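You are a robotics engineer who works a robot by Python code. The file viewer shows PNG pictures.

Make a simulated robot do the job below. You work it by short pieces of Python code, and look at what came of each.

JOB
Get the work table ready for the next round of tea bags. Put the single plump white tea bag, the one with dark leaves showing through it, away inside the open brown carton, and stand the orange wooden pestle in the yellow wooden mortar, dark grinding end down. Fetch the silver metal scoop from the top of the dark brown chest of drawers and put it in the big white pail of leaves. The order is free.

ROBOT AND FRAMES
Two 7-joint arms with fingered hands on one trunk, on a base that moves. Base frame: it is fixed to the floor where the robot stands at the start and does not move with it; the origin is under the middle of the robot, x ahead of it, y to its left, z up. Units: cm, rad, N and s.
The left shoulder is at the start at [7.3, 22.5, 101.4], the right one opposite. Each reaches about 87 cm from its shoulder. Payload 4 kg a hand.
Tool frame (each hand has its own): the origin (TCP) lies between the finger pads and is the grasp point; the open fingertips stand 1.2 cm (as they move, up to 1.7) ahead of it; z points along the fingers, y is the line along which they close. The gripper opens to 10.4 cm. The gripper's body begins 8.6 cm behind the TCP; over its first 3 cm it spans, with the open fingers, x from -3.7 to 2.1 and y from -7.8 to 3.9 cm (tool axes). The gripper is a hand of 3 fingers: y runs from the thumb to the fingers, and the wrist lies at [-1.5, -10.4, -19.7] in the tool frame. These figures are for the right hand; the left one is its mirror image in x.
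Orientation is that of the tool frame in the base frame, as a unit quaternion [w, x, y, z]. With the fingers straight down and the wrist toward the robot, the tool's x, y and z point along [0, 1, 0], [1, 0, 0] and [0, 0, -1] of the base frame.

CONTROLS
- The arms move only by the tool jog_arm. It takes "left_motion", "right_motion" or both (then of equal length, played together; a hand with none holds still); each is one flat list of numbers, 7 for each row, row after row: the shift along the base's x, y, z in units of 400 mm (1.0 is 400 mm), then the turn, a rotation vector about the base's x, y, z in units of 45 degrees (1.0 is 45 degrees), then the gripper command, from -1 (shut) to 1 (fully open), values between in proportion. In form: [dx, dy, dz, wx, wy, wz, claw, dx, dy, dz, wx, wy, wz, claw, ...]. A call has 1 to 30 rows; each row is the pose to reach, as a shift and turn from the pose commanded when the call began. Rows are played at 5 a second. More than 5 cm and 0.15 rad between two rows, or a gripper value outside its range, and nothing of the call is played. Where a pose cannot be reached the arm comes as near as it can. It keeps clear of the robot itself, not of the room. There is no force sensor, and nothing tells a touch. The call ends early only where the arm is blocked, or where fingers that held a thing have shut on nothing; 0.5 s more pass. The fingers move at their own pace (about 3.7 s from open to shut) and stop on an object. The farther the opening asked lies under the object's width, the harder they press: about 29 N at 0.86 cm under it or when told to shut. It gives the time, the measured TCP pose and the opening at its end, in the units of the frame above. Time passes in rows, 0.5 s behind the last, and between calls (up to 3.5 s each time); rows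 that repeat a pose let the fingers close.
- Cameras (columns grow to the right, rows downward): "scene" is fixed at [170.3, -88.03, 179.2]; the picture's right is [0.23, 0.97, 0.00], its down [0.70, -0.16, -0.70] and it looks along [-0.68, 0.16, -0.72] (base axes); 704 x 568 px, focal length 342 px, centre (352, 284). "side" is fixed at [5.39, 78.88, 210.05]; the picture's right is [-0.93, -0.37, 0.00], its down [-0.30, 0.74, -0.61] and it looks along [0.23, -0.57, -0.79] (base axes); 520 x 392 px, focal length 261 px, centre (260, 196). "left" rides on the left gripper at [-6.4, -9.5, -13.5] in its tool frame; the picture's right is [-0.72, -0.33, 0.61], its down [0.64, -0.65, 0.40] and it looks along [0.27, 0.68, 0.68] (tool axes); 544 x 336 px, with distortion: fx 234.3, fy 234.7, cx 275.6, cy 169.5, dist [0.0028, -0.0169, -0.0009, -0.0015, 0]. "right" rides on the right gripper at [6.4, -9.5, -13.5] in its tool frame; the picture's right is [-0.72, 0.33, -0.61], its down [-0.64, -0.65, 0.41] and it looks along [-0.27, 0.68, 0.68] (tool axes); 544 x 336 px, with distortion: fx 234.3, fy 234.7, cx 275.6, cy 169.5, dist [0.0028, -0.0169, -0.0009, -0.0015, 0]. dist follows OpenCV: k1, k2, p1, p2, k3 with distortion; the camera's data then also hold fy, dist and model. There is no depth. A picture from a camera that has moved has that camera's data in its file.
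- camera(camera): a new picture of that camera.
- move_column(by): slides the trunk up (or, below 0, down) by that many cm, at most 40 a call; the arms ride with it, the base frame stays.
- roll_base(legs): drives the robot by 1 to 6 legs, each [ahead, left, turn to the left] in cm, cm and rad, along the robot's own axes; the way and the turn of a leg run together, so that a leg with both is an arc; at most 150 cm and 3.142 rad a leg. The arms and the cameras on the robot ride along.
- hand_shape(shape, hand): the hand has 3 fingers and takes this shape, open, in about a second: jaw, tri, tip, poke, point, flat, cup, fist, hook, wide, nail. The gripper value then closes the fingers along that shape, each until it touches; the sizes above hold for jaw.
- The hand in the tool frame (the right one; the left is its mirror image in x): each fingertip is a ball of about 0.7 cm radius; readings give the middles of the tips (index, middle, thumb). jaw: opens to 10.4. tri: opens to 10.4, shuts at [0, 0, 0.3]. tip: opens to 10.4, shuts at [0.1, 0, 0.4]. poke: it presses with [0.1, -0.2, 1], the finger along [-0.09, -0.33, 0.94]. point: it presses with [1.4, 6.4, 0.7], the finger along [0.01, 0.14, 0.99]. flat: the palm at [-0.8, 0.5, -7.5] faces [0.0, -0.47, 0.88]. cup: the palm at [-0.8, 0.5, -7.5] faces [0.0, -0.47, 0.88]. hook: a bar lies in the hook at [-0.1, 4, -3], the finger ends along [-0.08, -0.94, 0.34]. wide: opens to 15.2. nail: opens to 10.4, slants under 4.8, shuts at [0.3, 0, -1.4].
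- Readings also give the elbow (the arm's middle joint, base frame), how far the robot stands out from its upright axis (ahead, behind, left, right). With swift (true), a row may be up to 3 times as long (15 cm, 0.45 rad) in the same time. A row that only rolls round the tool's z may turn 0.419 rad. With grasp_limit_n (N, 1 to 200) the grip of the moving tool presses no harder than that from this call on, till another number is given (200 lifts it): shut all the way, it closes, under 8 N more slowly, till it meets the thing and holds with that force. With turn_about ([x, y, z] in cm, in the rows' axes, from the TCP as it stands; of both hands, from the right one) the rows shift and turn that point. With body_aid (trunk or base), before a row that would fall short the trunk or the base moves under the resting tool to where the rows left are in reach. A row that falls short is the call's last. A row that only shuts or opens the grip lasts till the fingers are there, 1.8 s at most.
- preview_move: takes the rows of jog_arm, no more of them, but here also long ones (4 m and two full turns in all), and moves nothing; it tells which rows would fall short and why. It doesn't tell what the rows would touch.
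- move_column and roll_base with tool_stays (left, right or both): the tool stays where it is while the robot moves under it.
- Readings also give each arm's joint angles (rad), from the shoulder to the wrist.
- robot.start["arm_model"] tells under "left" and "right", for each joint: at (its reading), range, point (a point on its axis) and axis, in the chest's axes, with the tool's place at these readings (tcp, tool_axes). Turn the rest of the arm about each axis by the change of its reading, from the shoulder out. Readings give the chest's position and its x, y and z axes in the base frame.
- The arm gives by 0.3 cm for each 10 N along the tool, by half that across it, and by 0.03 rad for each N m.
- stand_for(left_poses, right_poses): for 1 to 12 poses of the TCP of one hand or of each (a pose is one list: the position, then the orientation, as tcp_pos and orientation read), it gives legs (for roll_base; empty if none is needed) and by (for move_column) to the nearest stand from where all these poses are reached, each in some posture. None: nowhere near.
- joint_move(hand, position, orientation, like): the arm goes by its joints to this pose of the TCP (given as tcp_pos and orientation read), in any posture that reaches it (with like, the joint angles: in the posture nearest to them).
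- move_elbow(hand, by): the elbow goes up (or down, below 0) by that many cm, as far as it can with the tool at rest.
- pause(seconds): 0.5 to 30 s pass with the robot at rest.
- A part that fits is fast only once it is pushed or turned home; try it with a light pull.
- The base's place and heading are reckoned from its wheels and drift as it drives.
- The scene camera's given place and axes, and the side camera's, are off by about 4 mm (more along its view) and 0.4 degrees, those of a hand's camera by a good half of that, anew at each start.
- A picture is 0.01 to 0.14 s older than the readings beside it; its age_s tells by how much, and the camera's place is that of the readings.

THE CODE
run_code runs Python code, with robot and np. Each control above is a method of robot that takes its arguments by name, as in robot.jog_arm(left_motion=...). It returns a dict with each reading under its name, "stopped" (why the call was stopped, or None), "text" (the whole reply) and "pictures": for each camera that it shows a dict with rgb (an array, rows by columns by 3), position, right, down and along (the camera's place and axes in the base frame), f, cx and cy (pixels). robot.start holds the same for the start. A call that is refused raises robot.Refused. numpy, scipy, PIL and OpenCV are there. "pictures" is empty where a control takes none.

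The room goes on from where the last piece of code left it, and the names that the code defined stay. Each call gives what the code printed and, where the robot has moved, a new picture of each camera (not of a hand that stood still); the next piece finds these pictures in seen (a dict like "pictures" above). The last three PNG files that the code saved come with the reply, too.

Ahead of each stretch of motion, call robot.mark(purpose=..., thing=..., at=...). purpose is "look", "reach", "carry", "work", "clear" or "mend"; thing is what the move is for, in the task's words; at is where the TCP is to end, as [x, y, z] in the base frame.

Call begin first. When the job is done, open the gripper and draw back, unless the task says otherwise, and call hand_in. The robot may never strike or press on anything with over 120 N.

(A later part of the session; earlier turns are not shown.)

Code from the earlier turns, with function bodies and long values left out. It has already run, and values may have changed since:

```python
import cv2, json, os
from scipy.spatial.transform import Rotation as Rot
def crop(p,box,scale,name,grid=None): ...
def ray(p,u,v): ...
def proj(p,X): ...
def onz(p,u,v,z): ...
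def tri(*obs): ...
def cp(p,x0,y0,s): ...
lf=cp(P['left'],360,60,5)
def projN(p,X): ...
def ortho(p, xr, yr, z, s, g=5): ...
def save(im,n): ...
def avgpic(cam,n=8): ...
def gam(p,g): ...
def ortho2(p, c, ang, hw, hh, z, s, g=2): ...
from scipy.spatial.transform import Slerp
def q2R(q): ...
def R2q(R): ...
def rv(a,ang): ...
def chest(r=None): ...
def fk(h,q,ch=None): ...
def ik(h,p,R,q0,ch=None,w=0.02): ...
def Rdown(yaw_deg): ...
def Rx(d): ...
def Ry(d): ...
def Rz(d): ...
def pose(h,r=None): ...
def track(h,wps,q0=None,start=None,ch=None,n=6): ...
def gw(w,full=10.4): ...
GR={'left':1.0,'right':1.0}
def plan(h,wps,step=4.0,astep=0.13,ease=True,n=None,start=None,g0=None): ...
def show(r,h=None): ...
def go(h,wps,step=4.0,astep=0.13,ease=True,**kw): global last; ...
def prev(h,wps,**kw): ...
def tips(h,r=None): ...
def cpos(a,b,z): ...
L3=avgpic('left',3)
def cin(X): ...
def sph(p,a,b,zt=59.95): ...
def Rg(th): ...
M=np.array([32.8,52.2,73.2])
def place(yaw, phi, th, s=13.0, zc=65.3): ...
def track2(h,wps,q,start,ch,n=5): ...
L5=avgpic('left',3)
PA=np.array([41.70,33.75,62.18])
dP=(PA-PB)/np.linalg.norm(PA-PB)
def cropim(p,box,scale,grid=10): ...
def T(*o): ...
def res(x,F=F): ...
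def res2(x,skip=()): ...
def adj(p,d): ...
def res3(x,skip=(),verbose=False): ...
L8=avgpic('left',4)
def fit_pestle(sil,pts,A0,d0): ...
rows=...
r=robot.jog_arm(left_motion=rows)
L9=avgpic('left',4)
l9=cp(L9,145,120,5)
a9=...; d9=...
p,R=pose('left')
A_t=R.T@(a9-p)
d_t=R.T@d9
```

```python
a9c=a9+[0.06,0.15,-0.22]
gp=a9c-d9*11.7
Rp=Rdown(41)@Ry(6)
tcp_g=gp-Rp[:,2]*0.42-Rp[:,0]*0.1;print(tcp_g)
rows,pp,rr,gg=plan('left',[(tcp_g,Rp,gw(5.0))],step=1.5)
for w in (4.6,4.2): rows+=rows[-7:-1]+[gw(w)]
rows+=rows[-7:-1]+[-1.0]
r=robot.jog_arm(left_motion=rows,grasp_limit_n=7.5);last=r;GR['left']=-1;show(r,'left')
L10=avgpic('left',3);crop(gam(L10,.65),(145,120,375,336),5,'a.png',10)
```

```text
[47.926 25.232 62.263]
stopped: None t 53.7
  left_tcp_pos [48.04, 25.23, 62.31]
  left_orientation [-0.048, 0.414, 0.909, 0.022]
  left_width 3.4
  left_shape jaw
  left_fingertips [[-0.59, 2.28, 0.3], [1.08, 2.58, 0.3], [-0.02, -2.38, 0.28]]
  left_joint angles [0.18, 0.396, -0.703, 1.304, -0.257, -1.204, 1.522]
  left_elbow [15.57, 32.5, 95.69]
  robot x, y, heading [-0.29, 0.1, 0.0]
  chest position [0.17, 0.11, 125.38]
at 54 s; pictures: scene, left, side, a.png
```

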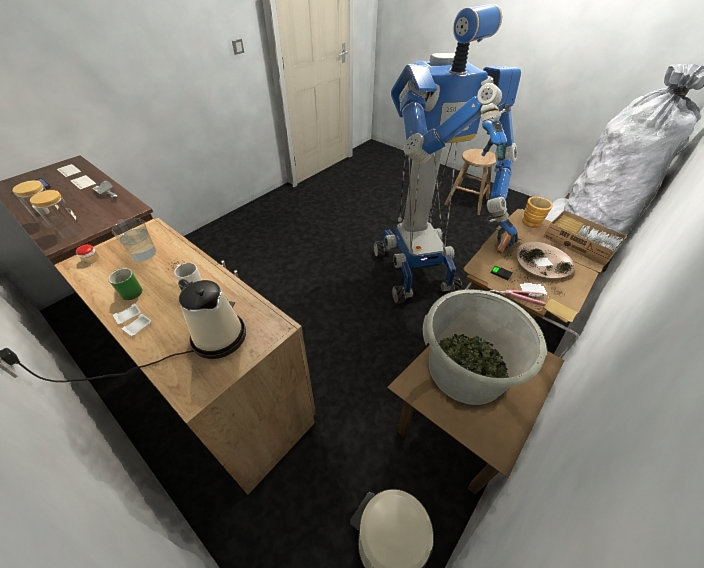

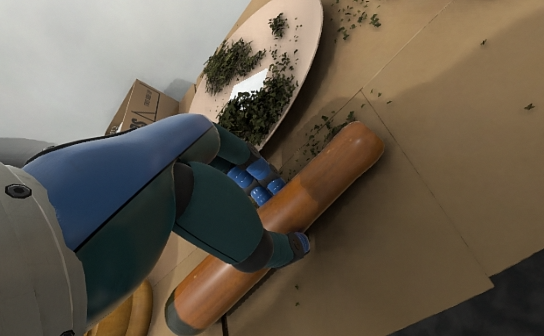

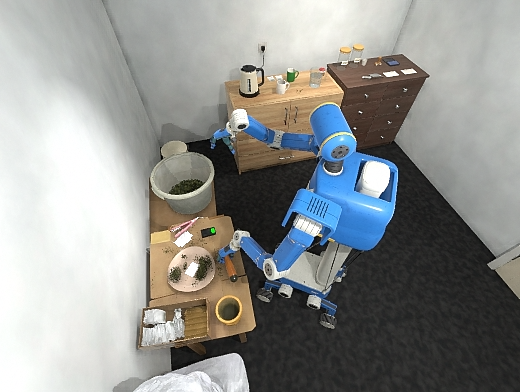

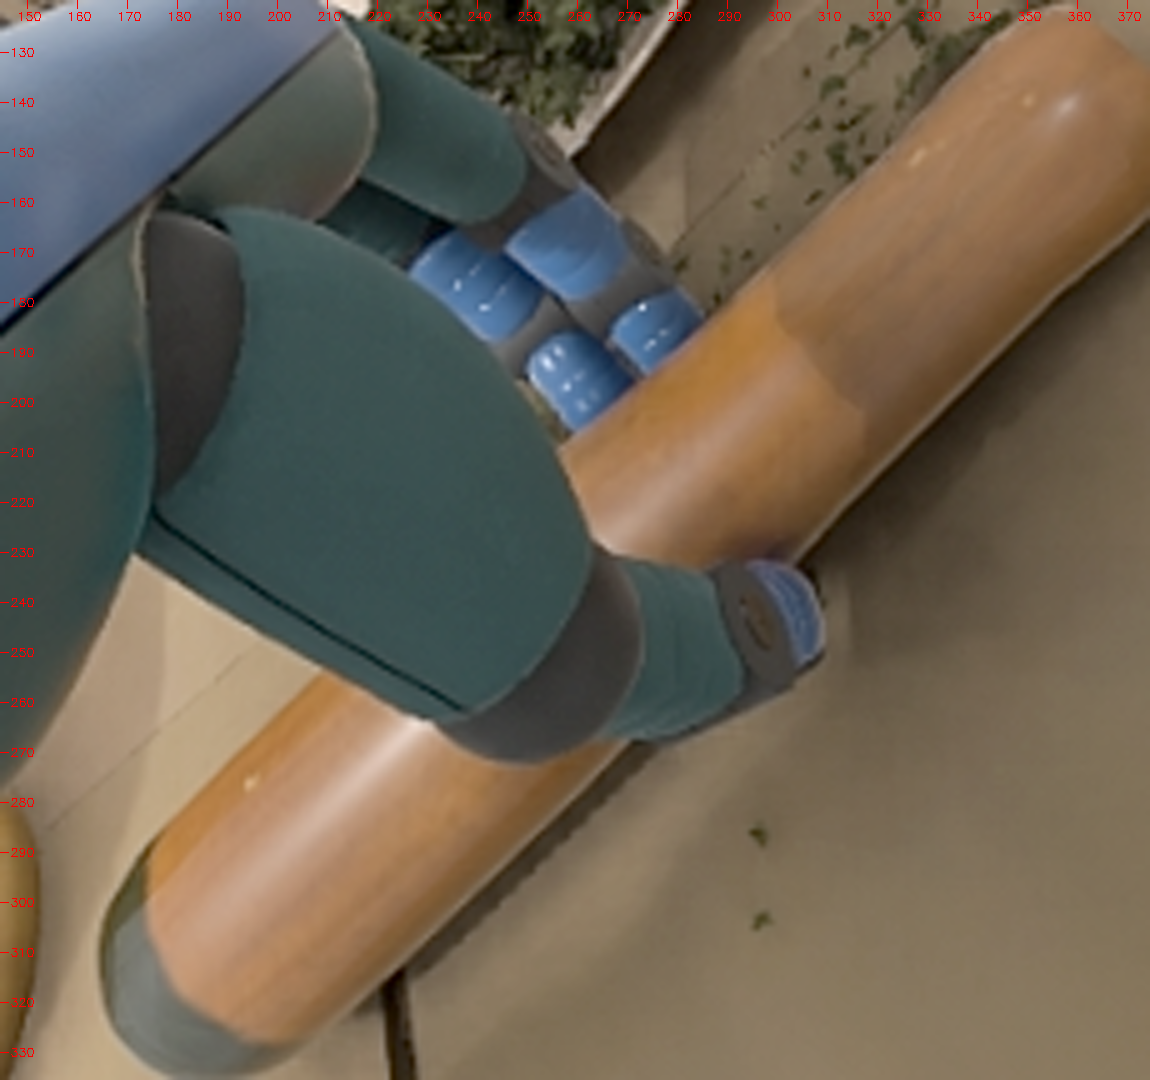

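```python
robot.mark(purpose='carry',thing='orange wooden pestle',at=[36.5,50.8,76.5])
p,R=pose('left')
r=go('left',[(p+[0,0,4.0],None,-1)],step=1.4,grasp_limit_n=14)
L11=avgpic('left',2);crop(gam(L11,.65),(145,100,395,336),4,'a.png',10)
```

```text
4 rows
stopped: stopped in row 4 (left hand): the held thing left the tool; the commanded pose is now the measured one t 55.5
  left_tcp_pos [48.0, 25.18, 66.3]
  left_orientation [-0.049, 0.414, 0.909, 0.022]
  left_width 1.39
  left_shape jaw
  left_fingertips [[-0.61, 1.39, 0.4], [1.12, 1.59, 0.41], [0.0, -1.32, 0.3]]
  left_joint angles [0.154, 0.442, -0.67, 1.475, -0.225, -1.316, 1.457]
  left_elbow [14.61, 34.46, 96.4]
  robot x, y, heading [-0.29, 0.1, 0.0]
  chest position [0.18, 0.12, 125.38]
at 56 s; pictures: scene, left, side, a.png
```

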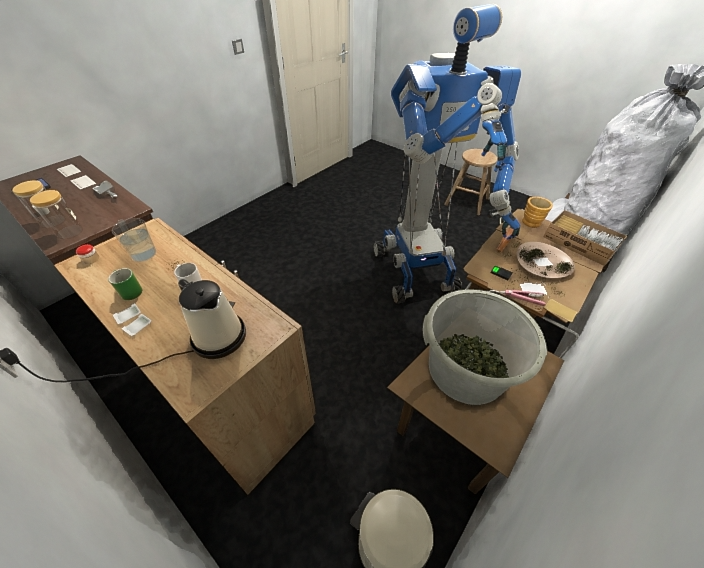

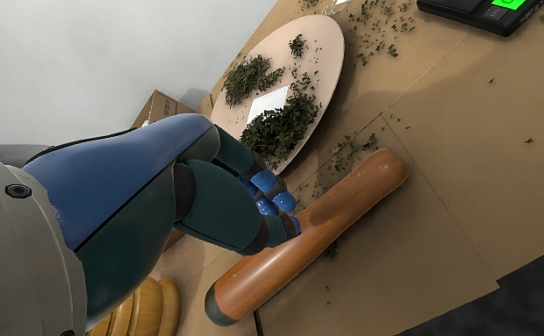

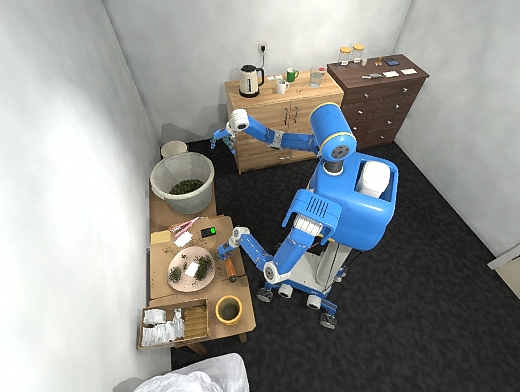

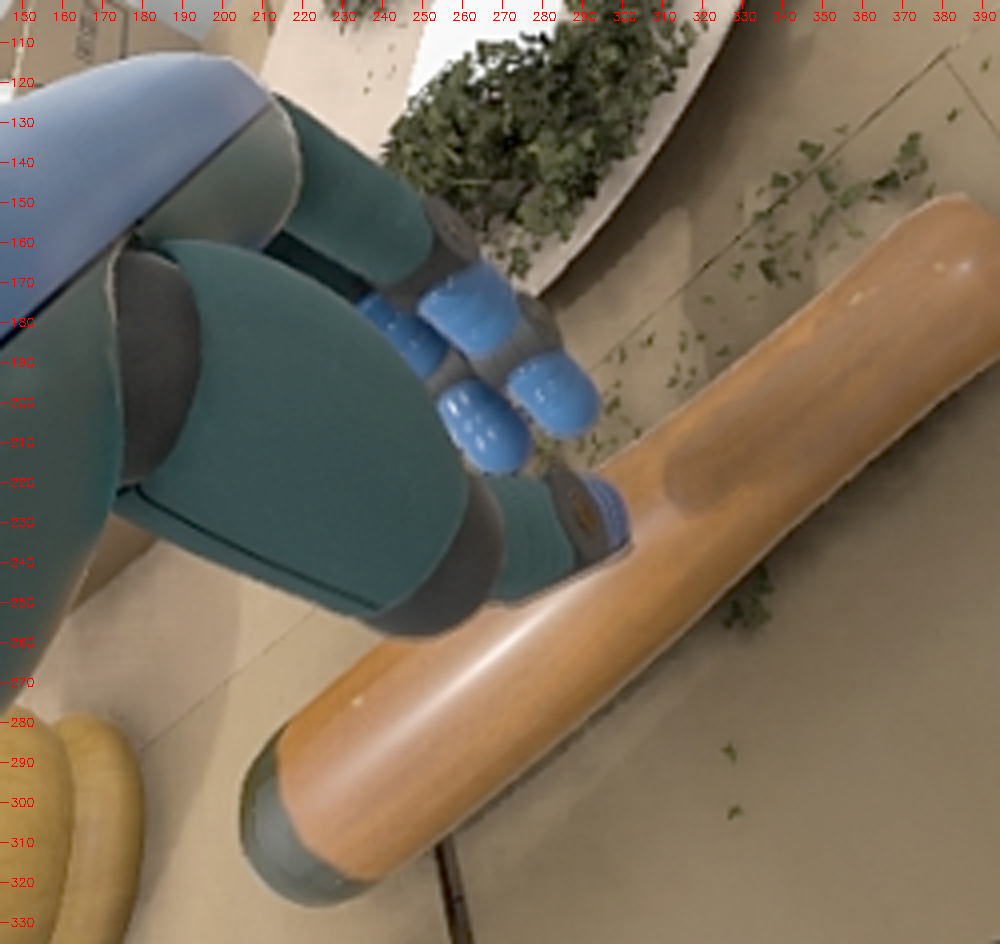

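```python
pN,RN=pose('left')
TC=dict(L11);TC['position']=RN.T@(L11['position']-pN)
for k in('right','down','along'):TC[k]=RN.T@L11[k]
def toolview(pic,x,s=45):
    q=dict(TC);q['rgb']=pic['rgb']
    Mx=np.array([[0,0,-1],[0,-1,0],[-1,0,0.]])
    for k in('position','right','down','along'):q[k]=Mx@TC[k]
    return ortho(gam(q,.65),(-2.5,10),(-6,7),-x,s,1)
def circ(im,y,z,r,s=45):
    cv2.circle(im,(int((7+y)*s),int((10+z)*s)),int(r*s),(255,0,255),1);return im
save(np.hstack([circ(toolview(L3,-.5),.47,-3.9,1.7),circ(toolview(L8,-.5),.47,-3.9,1.7),circ(toolview(L11,-.5),.47,-3.9,1.7)]),'a.png')
save(np.hstack([toolview(L5,-.5),toolview(L10,-.5)]),'b.png')
l11=cp(L11,145,100,4)
a11,d11=fit_pestle([l11(*q) for q in [(860,258),(740,360),(600,464),(380,645),(295,715),(990,365),(880,447),(720,598),(560,742),(420,855)]],[(l11(1010,235),21.2,1)],PA,dP)
print(a11,d11,np.degrees(np.arctan2(d11[1],d11[0]))-90)
l10=cp(L10,145,120,5)
a10,d10=fit_pestle([l10(*q) for q in [(940,90),(770,267),(565,443),(322,676),(160,840),(1140,222),(1000,340),(810,548),(620,750),(380,985)]],[(l10(1135,60),21.2,.5)],PA,dP)
print(a10,d10,a10-d10*11.7)
print(tri(l10(757,832),l11(729,752),l9(651,933),lf(408,829)),tri(l10(762,919),l11(734,811),l9(652,1019),lf(441,851)))
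```

```text
[ 0.    0.   -0.01  0.01 -0.03  0.02  0.05 -0.06 -0.02  0.02 -0.01 -0.   -0.   -0.  ]
[39.519 34.898 62.388] [-0.665  0.747  0.026] 41.67686474248907
[ 0.    0.03 -0.05  0.01 -0.    0.    0.05 -0.07  0.01 -0.01  0.01 -0.01  0.01 -0.  ]
[39.236 34.424 62.25 ] [-0.697  0.716  0.027] [47.393 26.042 61.933]
(array([43.4 , 24.79, 60.16]), [0.06, 0.06, 0.01, 0.07]) (array([42.33, 24.53, 60.15]), [0.09, 0.04, 0.05, 0.04])
at 56 s; pictures: a.png, b.png
```

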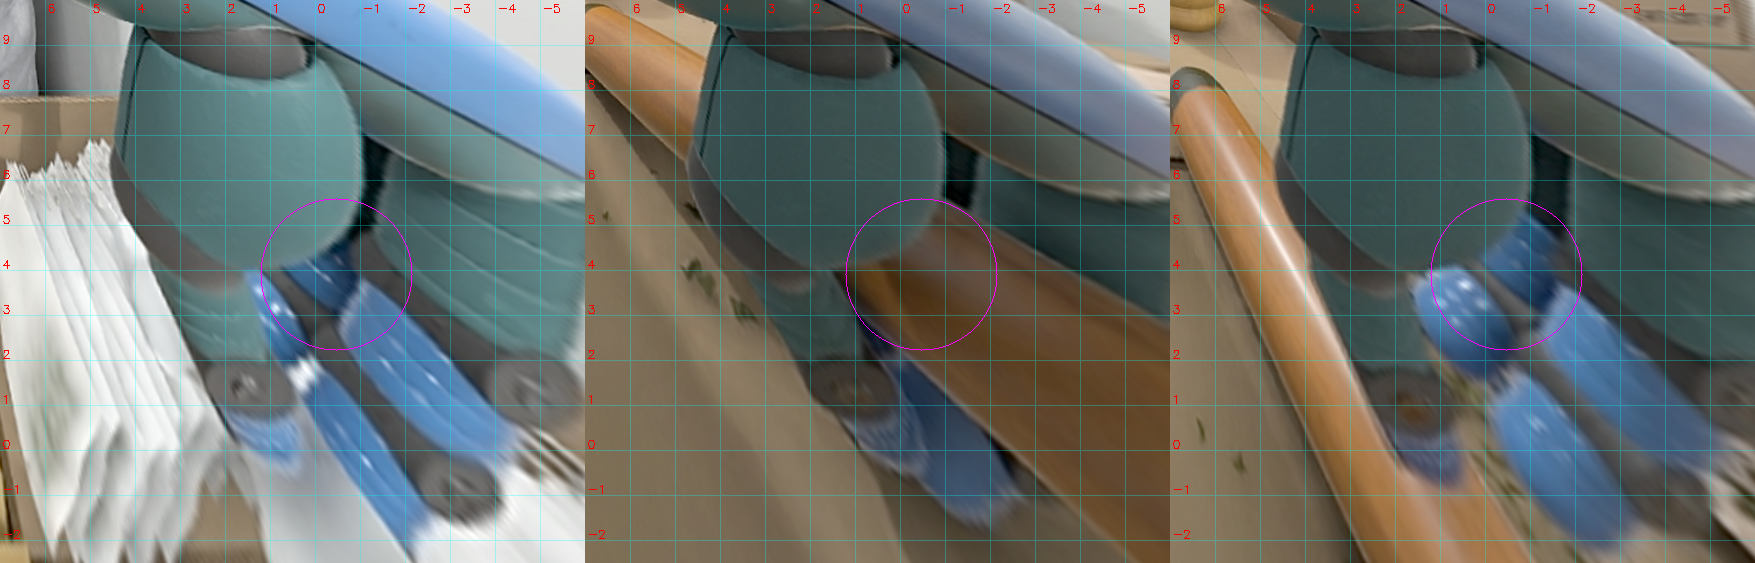

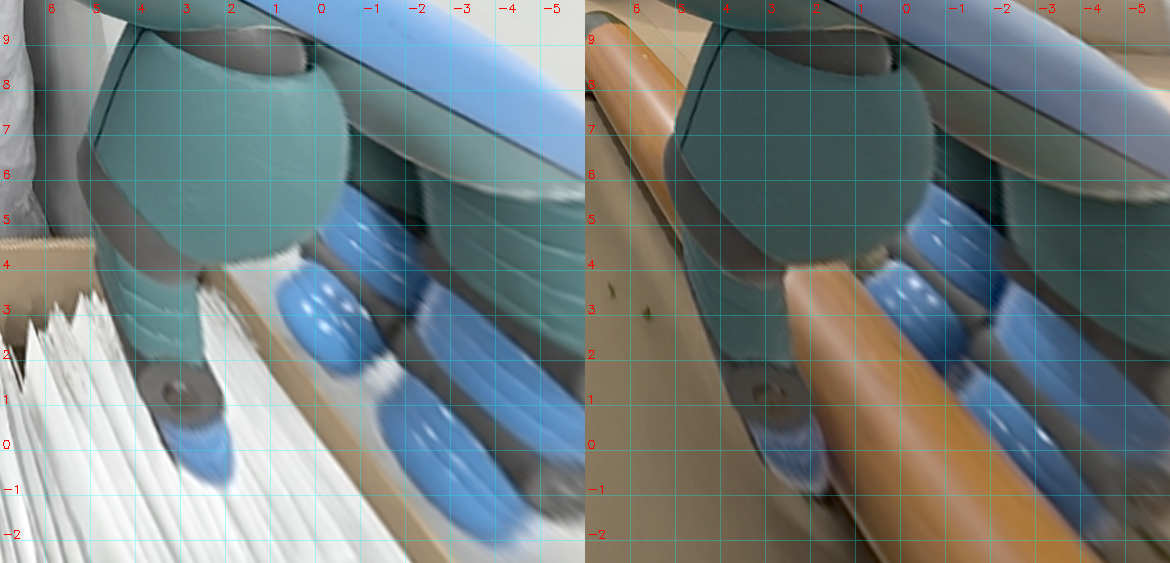

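```python
a11c=a11+[0.03,0.06,-0.09]
gp=a11c-d11*12.0
Rp=Rdown(41.7)@Ry(0)
tcp_g=np.r_[gp[:2],61.6];print(tcp_g)
robot.mark(purpose='mend',thing='orange wooden pestle',at=[float(x) for x in tcp_g])
rows,pp,rr,gg=plan('left',[(tcp_g,Rp,gw(5.6))],step=2.0,g0=gw(5.6))
rows=[0,0,0,0,0,0,gw(5.6)]+rows
rows+=rows[-7:-1]+[-1.0]
r=robot.jog_arm(left_motion=rows,grasp_limit_n=28);last=r;GR['left']=-1;show(r,'left')
L12=avgpic('left',3);crop(gam(L12,.65),(130,40,380,336),4,'a.png',10)
```

```text
[47.525 25.998 61.6  ]
stopped: None t 59.6
  left_tcp_pos [47.57, 26.04, 61.56]
  left_orientation [-0.001, 0.409, 0.912, 0.0]
  left_width 1.67
  left_shape jaw
  left_fingertips [[-0.65, 0.72, 0.08], [1.08, 0.89, -0.05], [-0.1, -0.18, -0.31]]
  left_joint angles [0.115, 0.421, -0.66, 1.332, -0.276, -1.082, 1.573]
  left_elbow [13.31, 33.72, 95.73]
  robot x, y, heading [-0.29, 0.1, 0.0]
  chest position [0.17, 0.13, 125.38]
at 60 s; pictures: scene, left, side, a.png
```

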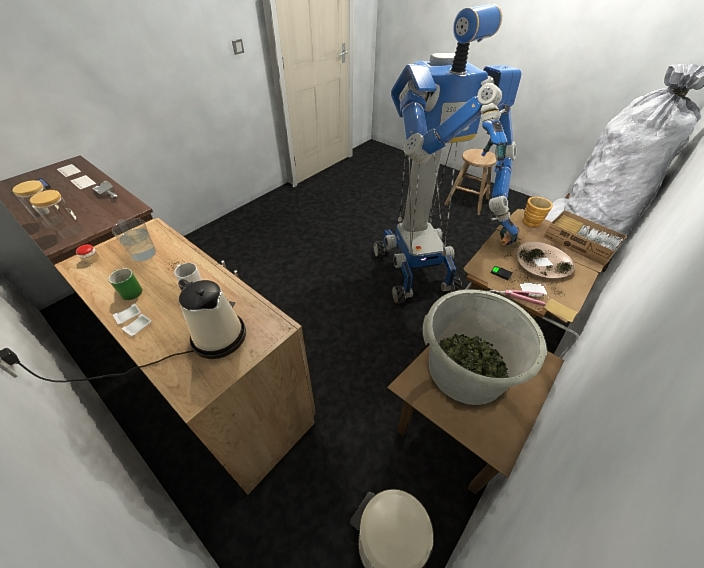

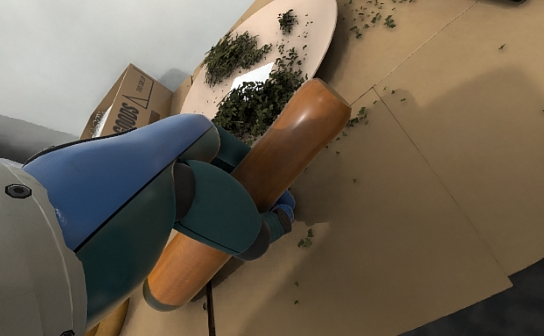

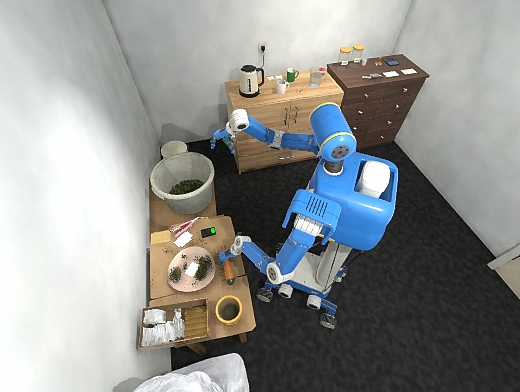

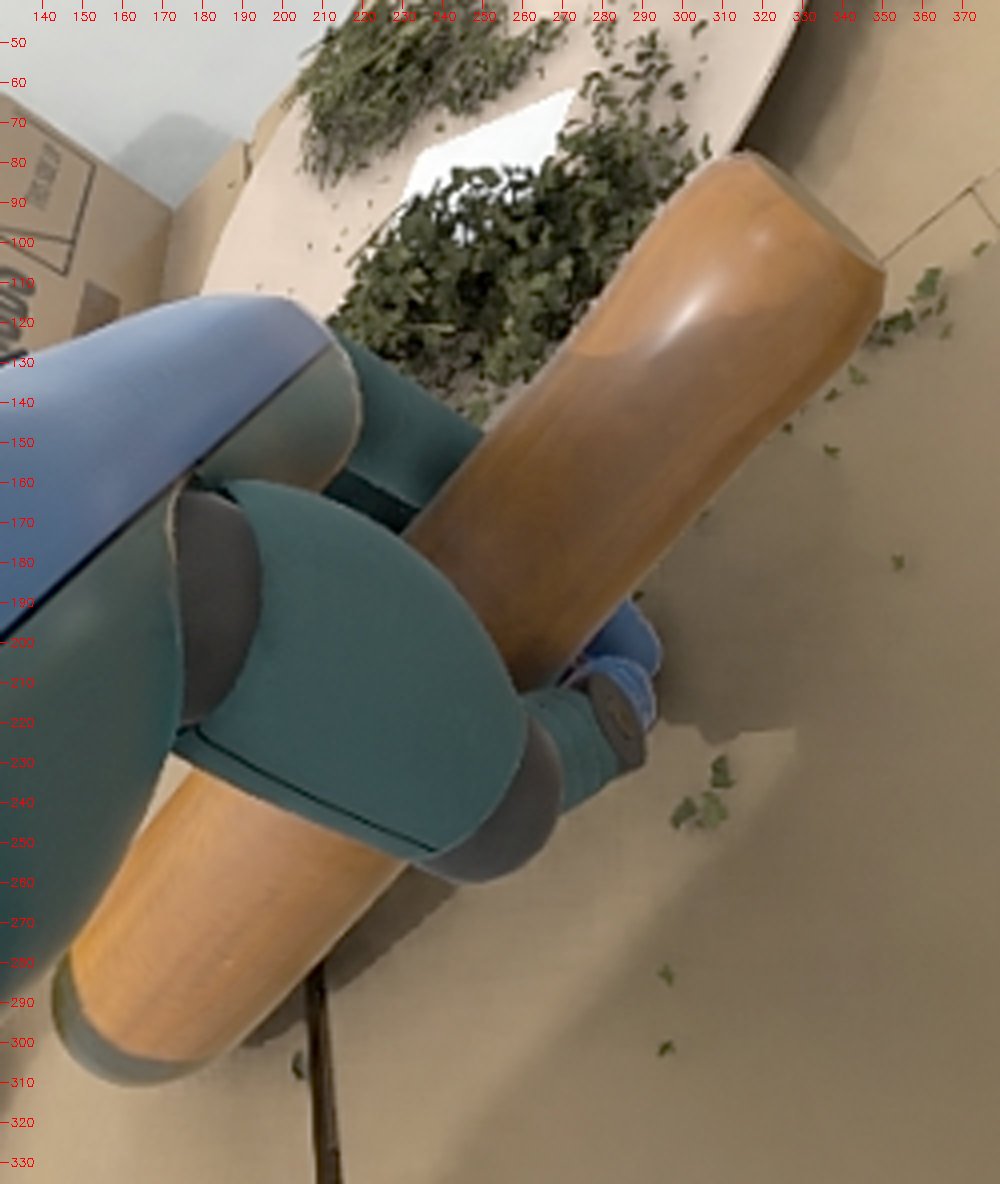

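```python
l12=cp(L12,130,40,4)
a12,d12=fit_pestle([l12(*q) for q in [(655,215),(560,348),(405,532),(195,772),(130,857),(860,345),(740,470),(580,655),(405,865),(300,985),(240,1042)]],[(l12(818,212),21.2,1)],a11,d11)
p,R=pose('left');A_t=R.T@(a12-p);d_t=R.T@d12;print(a12,d12,A_t,d_t,A_t-d_t*A_t[0]/d_t[0])
def place2(yaw,phi,zc,off=0.0):
    u=np.array([np.cos(np.radians(yaw)),np.sin(np.radians(yaw)),0])
    d=-(np.array([0,0,1.])*np.cos(np.radians(phi))+u*np.sin(np.radians(phi)))
    Rr=Rot.align_vectors([d,u],[d_t,[0,0,1]],weights=[1e4,1])[0].as_matrix()
    return np.array([M[0],M[1],zc])+off*u-Rr@A_t,Rr
pf,Rf=place2(-22,12,65.3);ph,_=place2(-22,12,78.0);print(pf,ph,Rf)
slp=Slerp([0,1],Rot.from_matrix([R,Rf]))
def wp(Apos,t): Rr=slp(t).as_matrix();return (np.array(Apos)-Rr@A_t,Rr,-1)
W1=[wp(a12+[0,0,2.5],0.03),wp(a12+[-.3,.5,7],0.4)]
W2=[wp([37,40,77],0.8),wp([35,46,79],.95),wp([M[0],M[1],78],1)]
q=track('left',[w[:2] for w in W1+W2]+[(pf,Rf)])
prev('left',W1+W2+[(pf,Rf,-1)])
```

```text
[ 0.   -0.17 -0.05  0.04  0.03 -0.   -0.19 -0.06  0.04  0.04 -0.   -0.03  0.13  0.21  0.27]
[59.838  0.017 79.006] [ 0.674 -0.71   0.205] [-27.56   -8.161 -17.49 ] [-0.978  0.031 -0.207] [  0.     -9.026 -11.654]
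[45.659 37.275 92.576] [ 45.659  37.275 105.276] [[-0.011 -0.374  0.927]
 [-0.029 -0.927 -0.375]
 [ 1.    -0.031 -0.001]]
[49.75  27.561 65.024] q [ 0.14  0.48 -0.66  1.4  -0.26 -1.11  1.51] err 0.00 marg 0.83 elbow [14. 35. 97.] wrist [40. 21. 84.]
[75.379 29.883 90.341] q [ 0.61  0.73 -0.81  1.32 -0.48 -0.68  1.13] err 0.00 marg 0.89 elbow [ 27.  40. 107.] wrist [55. 26. 99.]
[ 58.853  41.269 102.552] q [ 0.25  1.5  -0.85  1.62 -2.3  -0.78  2.44] err 0.00 marg 0.56 elbow [ 13.  54. 122.] wrist [ 39.  52. 104.]
[ 50.728  34.8   106.554] q [ 0.17  1.72 -0.85  1.86 -2.47 -0.93  2.26] err 0.00 marg 0.39 elbow [ 10.  54. 129.] wrist [ 35.  50. 108.]
[ 45.659  37.275 105.276] q [ 0.08  1.8  -0.89  1.82 -2.56 -1.12  2.17] err 0.00 marg 0.31 elbow [  9.  54. 131.] wrist [ 31.  54. 107.]
[45.659 37.275 92.576] q [ 0.42  1.49 -1.41  1.53 -2.56 -1.21  2.  ] err 0.00 marg 0.28 elbow [ 14.  54. 122.] wrist [31. 54. 94.]
29 rows
every row is in reach
left fingertips at the last pose, as now bent (base frame): [[45.5, 36.6, 92.0], [45.3, 36.4, 93.7], [45.4, 37.6, 92.6]]
at 60 s; pictures: scene, side
```

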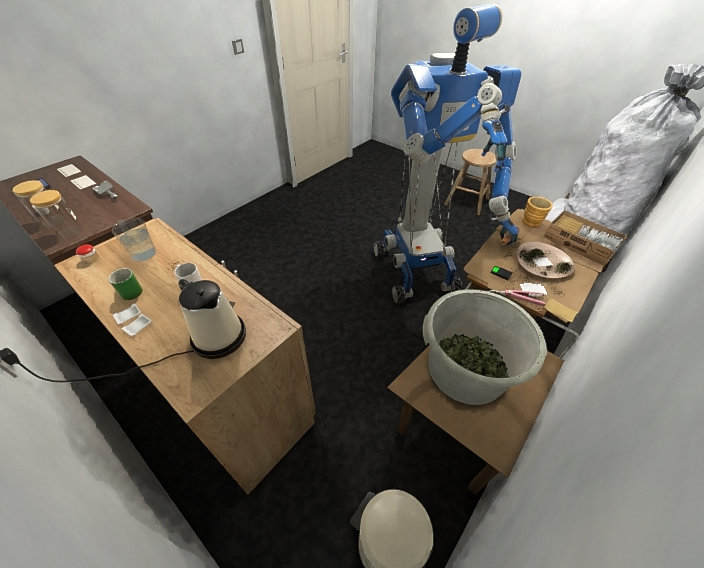

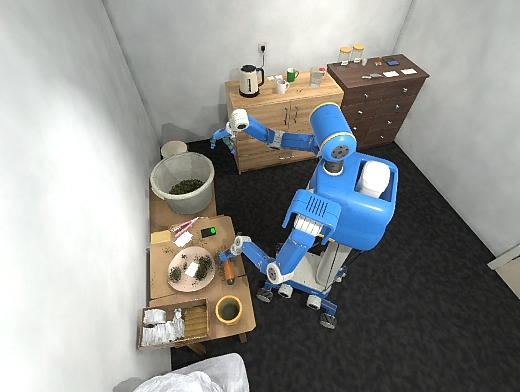

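```python
sil12=[l12(*q) for q in [(655,215),(560,348),(405,532),(195,772),(130,857),(860,345),(740,470),(580,655),(405,865),(300,985),(240,1042)]]
a12,d12=fit_pestle(sil12,[(l12(818,212),21.2,1)],a11,np.array([-.65,.72,-.25]))
p,R=pose('left');A_t=R.T@(a12-p);d_t=R.T@d12;print(a12,d12,A_t,d_t,A_t-d_t*A_t[0]/d_t[0])
pf,Rf=place2(-22,12,65.3);ph,_=place2(-22,12,78.0);print(pf,ph,Rf)
slp=Slerp([0,1],Rot.from_matrix([R,Rf]))
W1=[wp(a12+[0,0,2.5],0.03),wp(a12+[-.3,.5,7],0.4)]
W2=[wp([37,40,77],0.8),wp([35,46,79],.95),wp([M[0],M[1],78],1)]
q=track('left',[w[:2] for w in W1+W2]+[(pf,Rf)])
prev('left',W1+W2+[(pf,Rf,-1)])
```

```text
[ 0.    0.03 -0.02 -0.03  0.01 -0.   -0.   -0.01 -0.   -0.04  0.05 -0.02 -0.01  0.01 -0.01]
[40.136 36.575 62.346] [-0.592  0.774 -0.226] [12.813  1.455 -0.764] [0.971 0.073 0.228] [ 0.     0.497 -3.77 ]
[38.336 49.428 76.638] [38.336 49.428 89.338] [[-0.421  0.344  0.839]
 [ 0.09   0.936 -0.339]
 [-0.903 -0.067 -0.425]]
[47.735 26.135 64.484] q [ 0.09  0.46 -0.63  1.45 -0.25 -1.13  1.56] err 0.00 marg 0.82 elbow [12. 35. 96.] wrist [39. 21. 84.]
[48.349 28.666 74.212] q [-0.14  0.56 -0.43  1.82 -0.29 -0.99  1.8 ] err 0.00 marg 0.70 elbow [ 5. 38. 98.] wrist [34. 26. 91.]
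[44.096 35.162 86.65 ] q [-0.51  0.59 -0.1   2.16 -0.29 -0.73  2.08] err 0.00 marg 0.35 elbow [ -7.  39. 101.] wrist [25. 33. 98.]
[40.973 42.705 89.97 ] q [-0.68  0.62  0.11  2.15 -0.19 -0.47  2.21] err 0.00 marg 0.35 elbow [-11.  40. 105.] wrist [20. 40. 99.]
[38.336 49.428 89.338] q [-0.75  0.66  0.23  2.   -0.12 -0.24  2.27] err 0.00 marg 0.39 elbow [-13.  41. 107.] wrist [18. 46. 97.]
[38.336 49.428 76.638] q [-0.55  0.42  0.19  1.58 -0.27  0.05  2.16] err 0.00 marg 0.44 elbow [ -8.  35. 100.] wrist [18. 46. 84.]
18 rows
every row is in reach
left fingertips at the last pose, as now bent (base frame): [[38.9, 50.0, 77.2], [38.2, 50.4, 75.7], [38.0, 49.4, 76.9]]
at 60 s; pictures: scene, side
```

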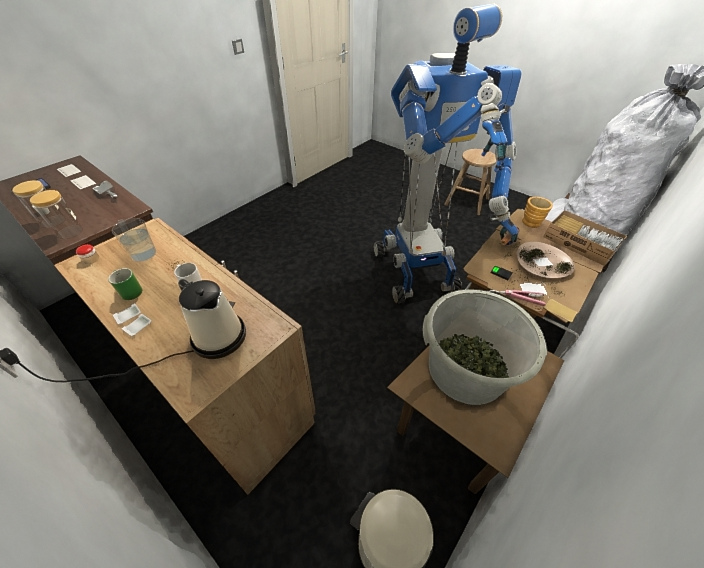

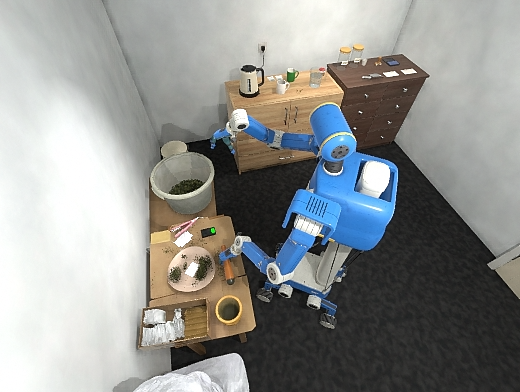

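```python
robot.mark(purpose='carry',thing='orange wooden pestle',at=[float(x) for x in pf])
W1=[wp(a12+[0,0,2.5],0.03),wp(a12+[-.3,.5,6.5],0.5)]
r=go('left',W1,step=2.6,astep=.11)
L13=avgpic('left',3);crop(gam(L13,.65),(130,40,380,336),4,'a.png',10)
```

```text
8 rows
stopped: None t 61.9
  left_tcp_pos [48.34, 29.66, 75.08]
  left_orientation [0.276, 0.284, 0.916, -0.064]
  left_width 0.0
  left_shape jaw
  left_fingertips [[-0.66, 0.34, 0.43], [1.06, 0.21, 0.11], [-0.07, -0.21, 0.02]]
  left_joint angles [-0.204, 0.565, -0.396, 1.847, -0.339, -0.901, 1.922]
  left_elbow [3.05, 38.65, 98.18]
  robot x, y, heading [-0.29, 0.1, 0.0]
  chest position [0.14, 0.15, 125.36]
at 62 s; pictures: scene, left, side, a.png
```

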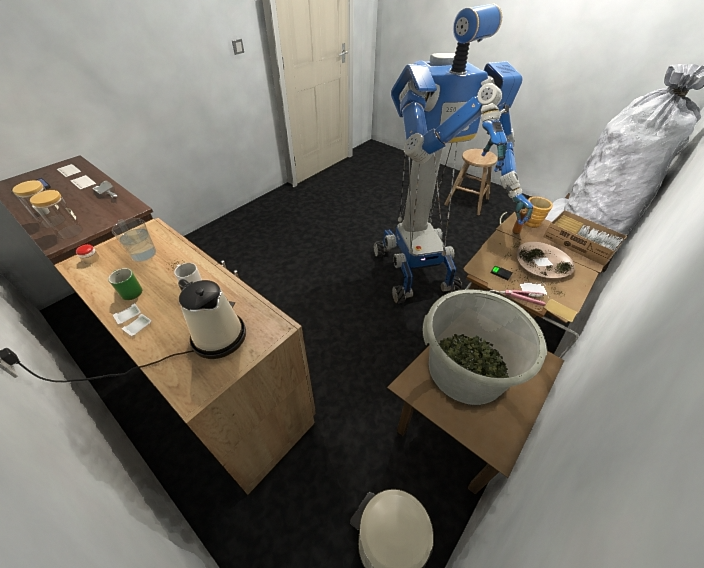

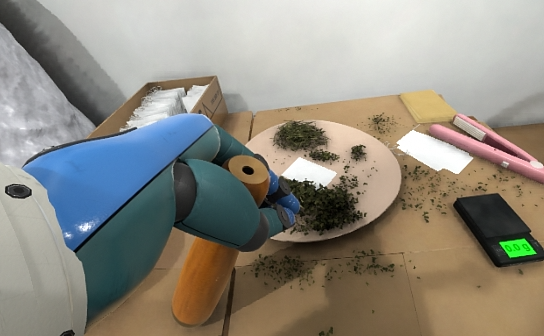

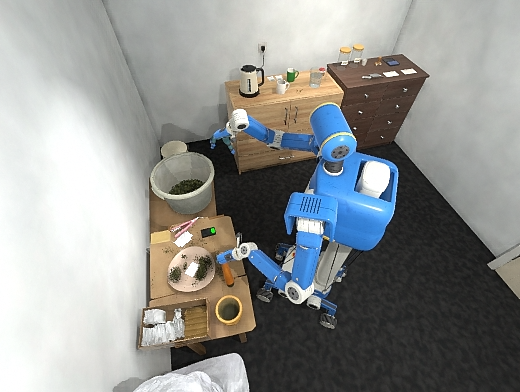

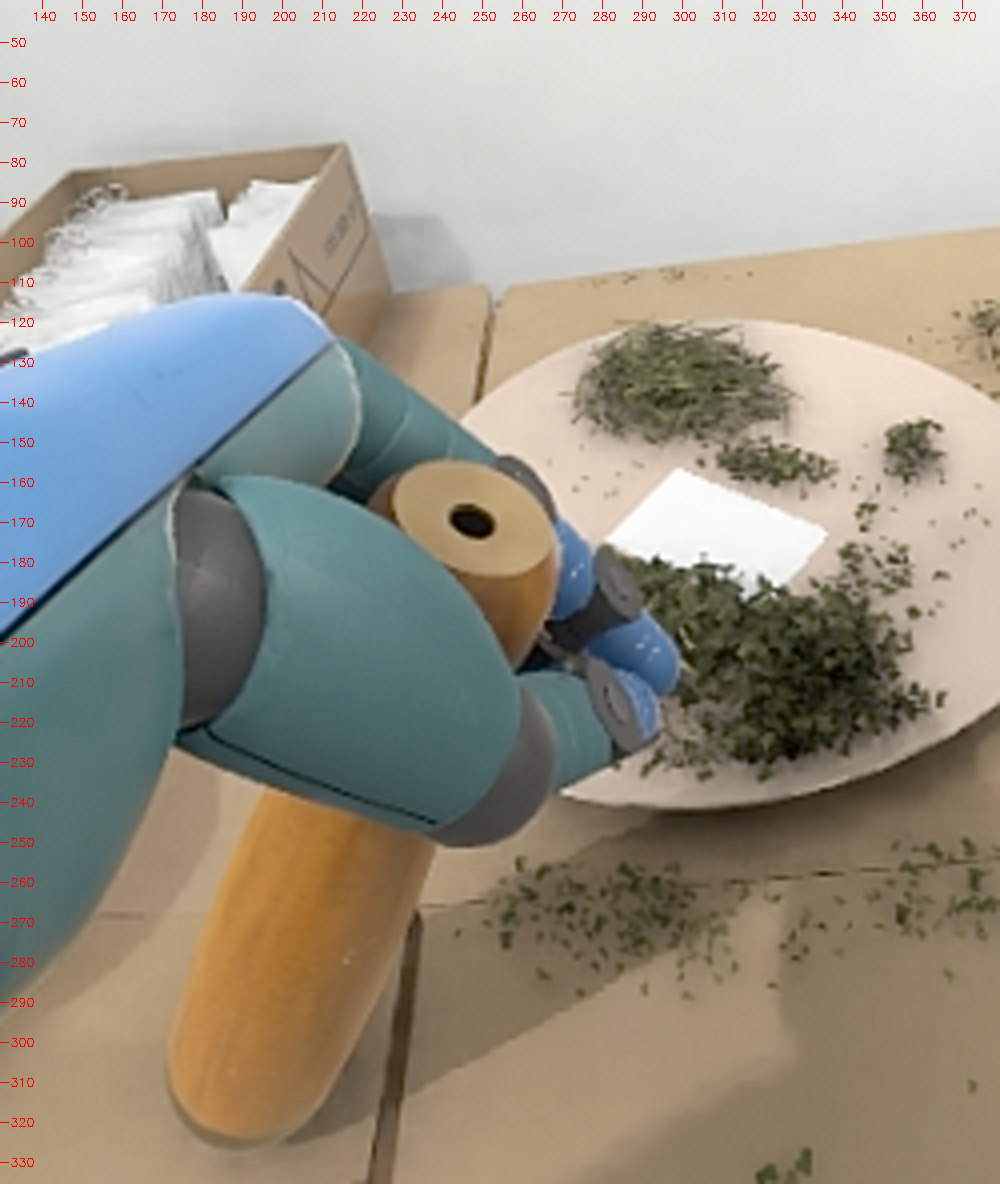

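```python
L13b=avgpic('left',3);C13=avgpic('scene',4);D13=avgpic('side',4)
l13=cp(L13,130,40,4)
a13,d13=fit_pestle([l13(*q) for q in [(262,795),(225,880),(190,985),(168,1060),(435,850),(400,945),(355,1030),(315,1100),(555,590),(530,645),(375,495),(235,1148)]],[(l13(472,521),21.2,1)],a12,np.array([-.3,.4,-.87]))
p,R=pose('left');A_t=R.T@(a13-p);d_t=R.T@d13;print(a13,d13,A_t,d_t,A_t-d_t*A_t[0]/d_t[0],A_t[0]/d_t[0]);print(R)
save(np.hstack([cropim(gam(C13,.8),(495,190,550,245),12),cropim(gam(D13,.8),(203,238,258,293),12)]),'b.png')
crop(gam(L13b,.65),(130,40,380,336),4,'a.png',10)
```

```text
[-0.   -0.03 -0.03 -0.06 -0.01 -0.01  0.04 -0.04 -0.08  0.01  0.03  0.05  0.04  0.02  0.01  0.02]
[39.895 37.997 61.954] [-0.34   0.354 -0.871] [16.954  1.713  4.77 ] [0.878 0.071 0.474] [ 0.     0.343 -4.393] 19.320133991862463
[[-0.686  0.556  0.469]
 [ 0.485  0.83  -0.274]
 [-0.542  0.04  -0.839]]
at 62 s; pictures: b.png, a.png
```

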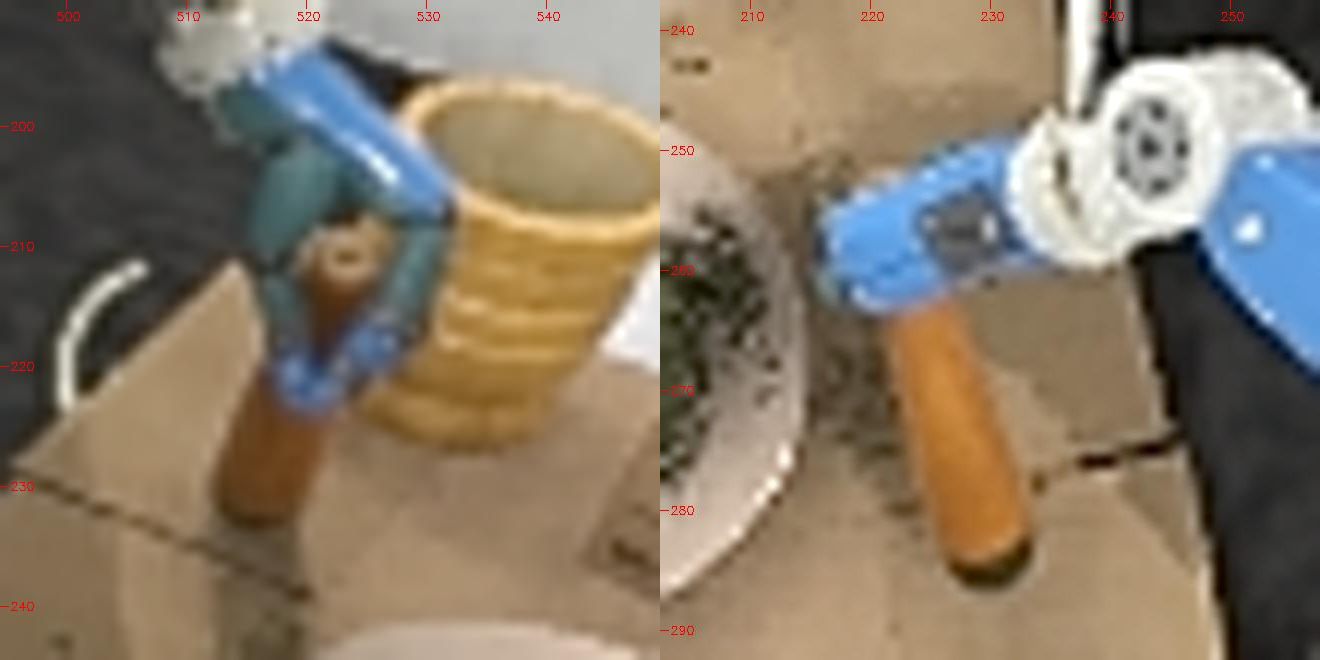

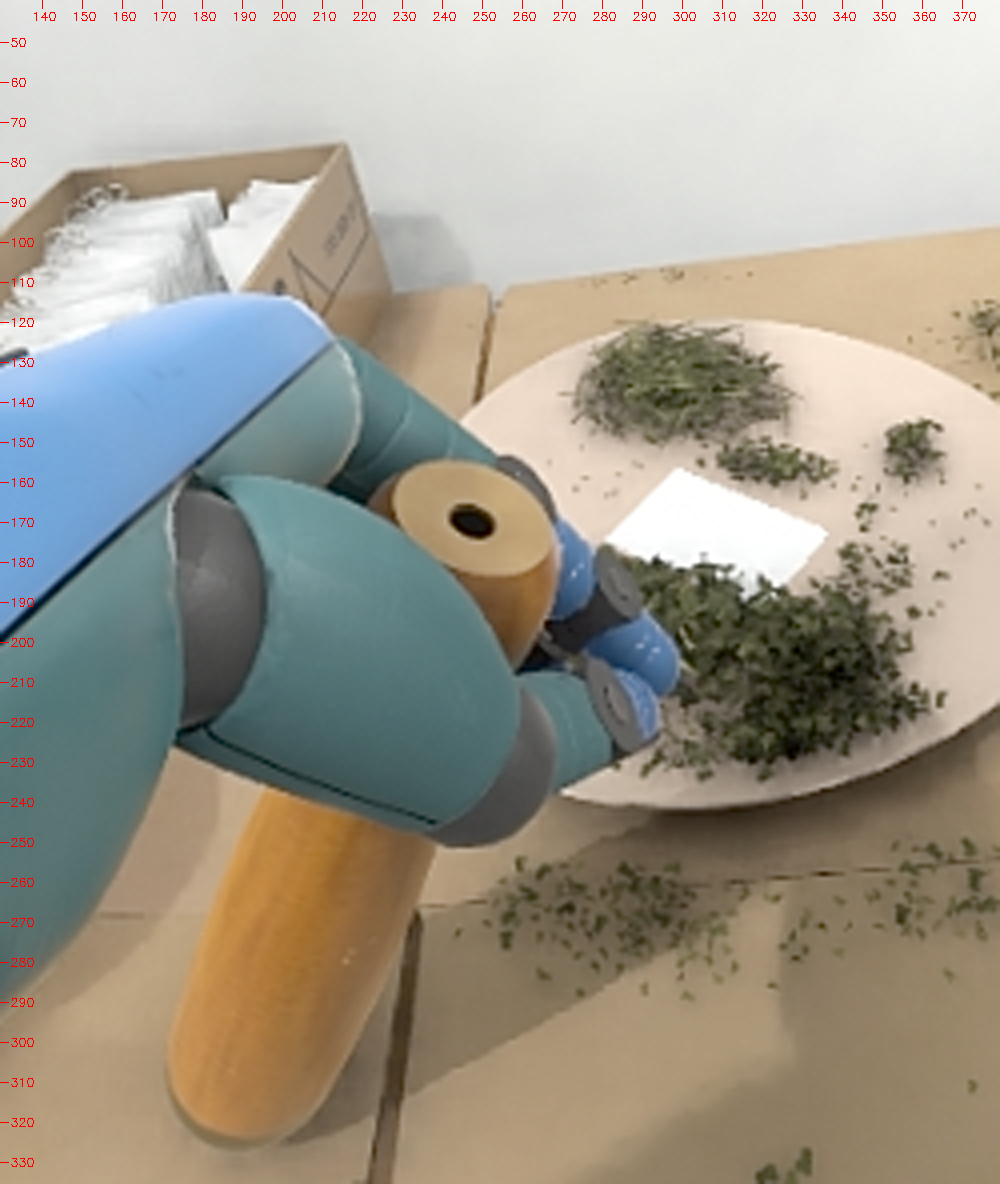

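```python
a0=np.array([39.95,37.85,62.25])
p,R=pose('left')
def pest_pose(Apos,slope,az,s,rel,ct=(0,0.4,-4.3),dy=0.05):
    u=np.array([np.cos(np.radians(az)),np.sin(np.radians(az)),0]);sl=np.radians(slope)
    d=-(u*np.cos(sl)+np.array([0,0,1.])*np.sin(sl))
    dt=np.array([np.cos(np.radians(rel)),dy,np.sin(np.radians(rel))]);dt/=np.linalg.norm(dt)
    Rr=Rot.align_vectors([d,np.cross([0,0,1],u)],[dt,[0,1,0]],weights=[1e4,1])[0].as_matrix()
    return np.array(Apos)-d*s-Rr@np.array(ct),Rr
print(pest_pose(a0,60.6,-46,19.0,28.3,dy=.07),p)
w1=pest_pose(a0,57,-45,15,17);w2=pest_pose(a0,52,-44,8.0,7)
print(w1,w2)
robot.mark(purpose='mend',thing='orange wooden pestle',at=[float(x) for x in w2[0]])
rows,pp,rr,gg=plan('left',[(*w1,gw(1.7)),(*w2,gw(2.5))],step=1.6,g0=gw(1.3))
print(len(pp))
r=robot.jog_arm(left_motion=rows);last=r;GR['left']=gw(2.5);show(r,'left')
L14=avgpic('left',3);crop(gam(L14,.65),(130,40,450,336),3.5,'a.png',10)
```

```text
(array([47.647, 29.1  , 75.197]), array([[-0.631,  0.694,  0.348],
       [ 0.565,  0.718, -0.408],
       [-0.532, -0.061, -0.844]])) [48.34 29.66 75.08]
(array([47.363, 29.784, 71.554]), array([[-0.575,  0.687,  0.444],
       [ 0.507,  0.725, -0.465],
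       [-0.642, -0.042, -0.766]])) (array([45.394, 32.001, 65.53 ]), array([[-0.543,  0.672,  0.504],
       [ 0.455,  0.74 , -0.496],
       [-0.706, -0.039, -0.707]]))
8
stopped: None t 64.2
  left_tcp_pos [45.32, 31.91, 65.56]
  left_orientation [0.348, 0.323, 0.866, -0.154]
  left_width 2.58
  left_shape jaw
  left_fingertips [[-0.55, 2.22, 0.43], [1.12, 1.94, 0.37], [0.11, -2.4, 0.28]]
  left_joint angles [-0.272, 0.469, -0.267, 1.429, -0.394, -0.195, 1.976]
  left_elbow [0.56, 36.11, 96.9]
  robot x, y, heading [-0.29, 0.1, 0.0]
  chest position [0.25, 0.13, 125.39]
at 64 s; pictures: scene, left, side, a.png
```

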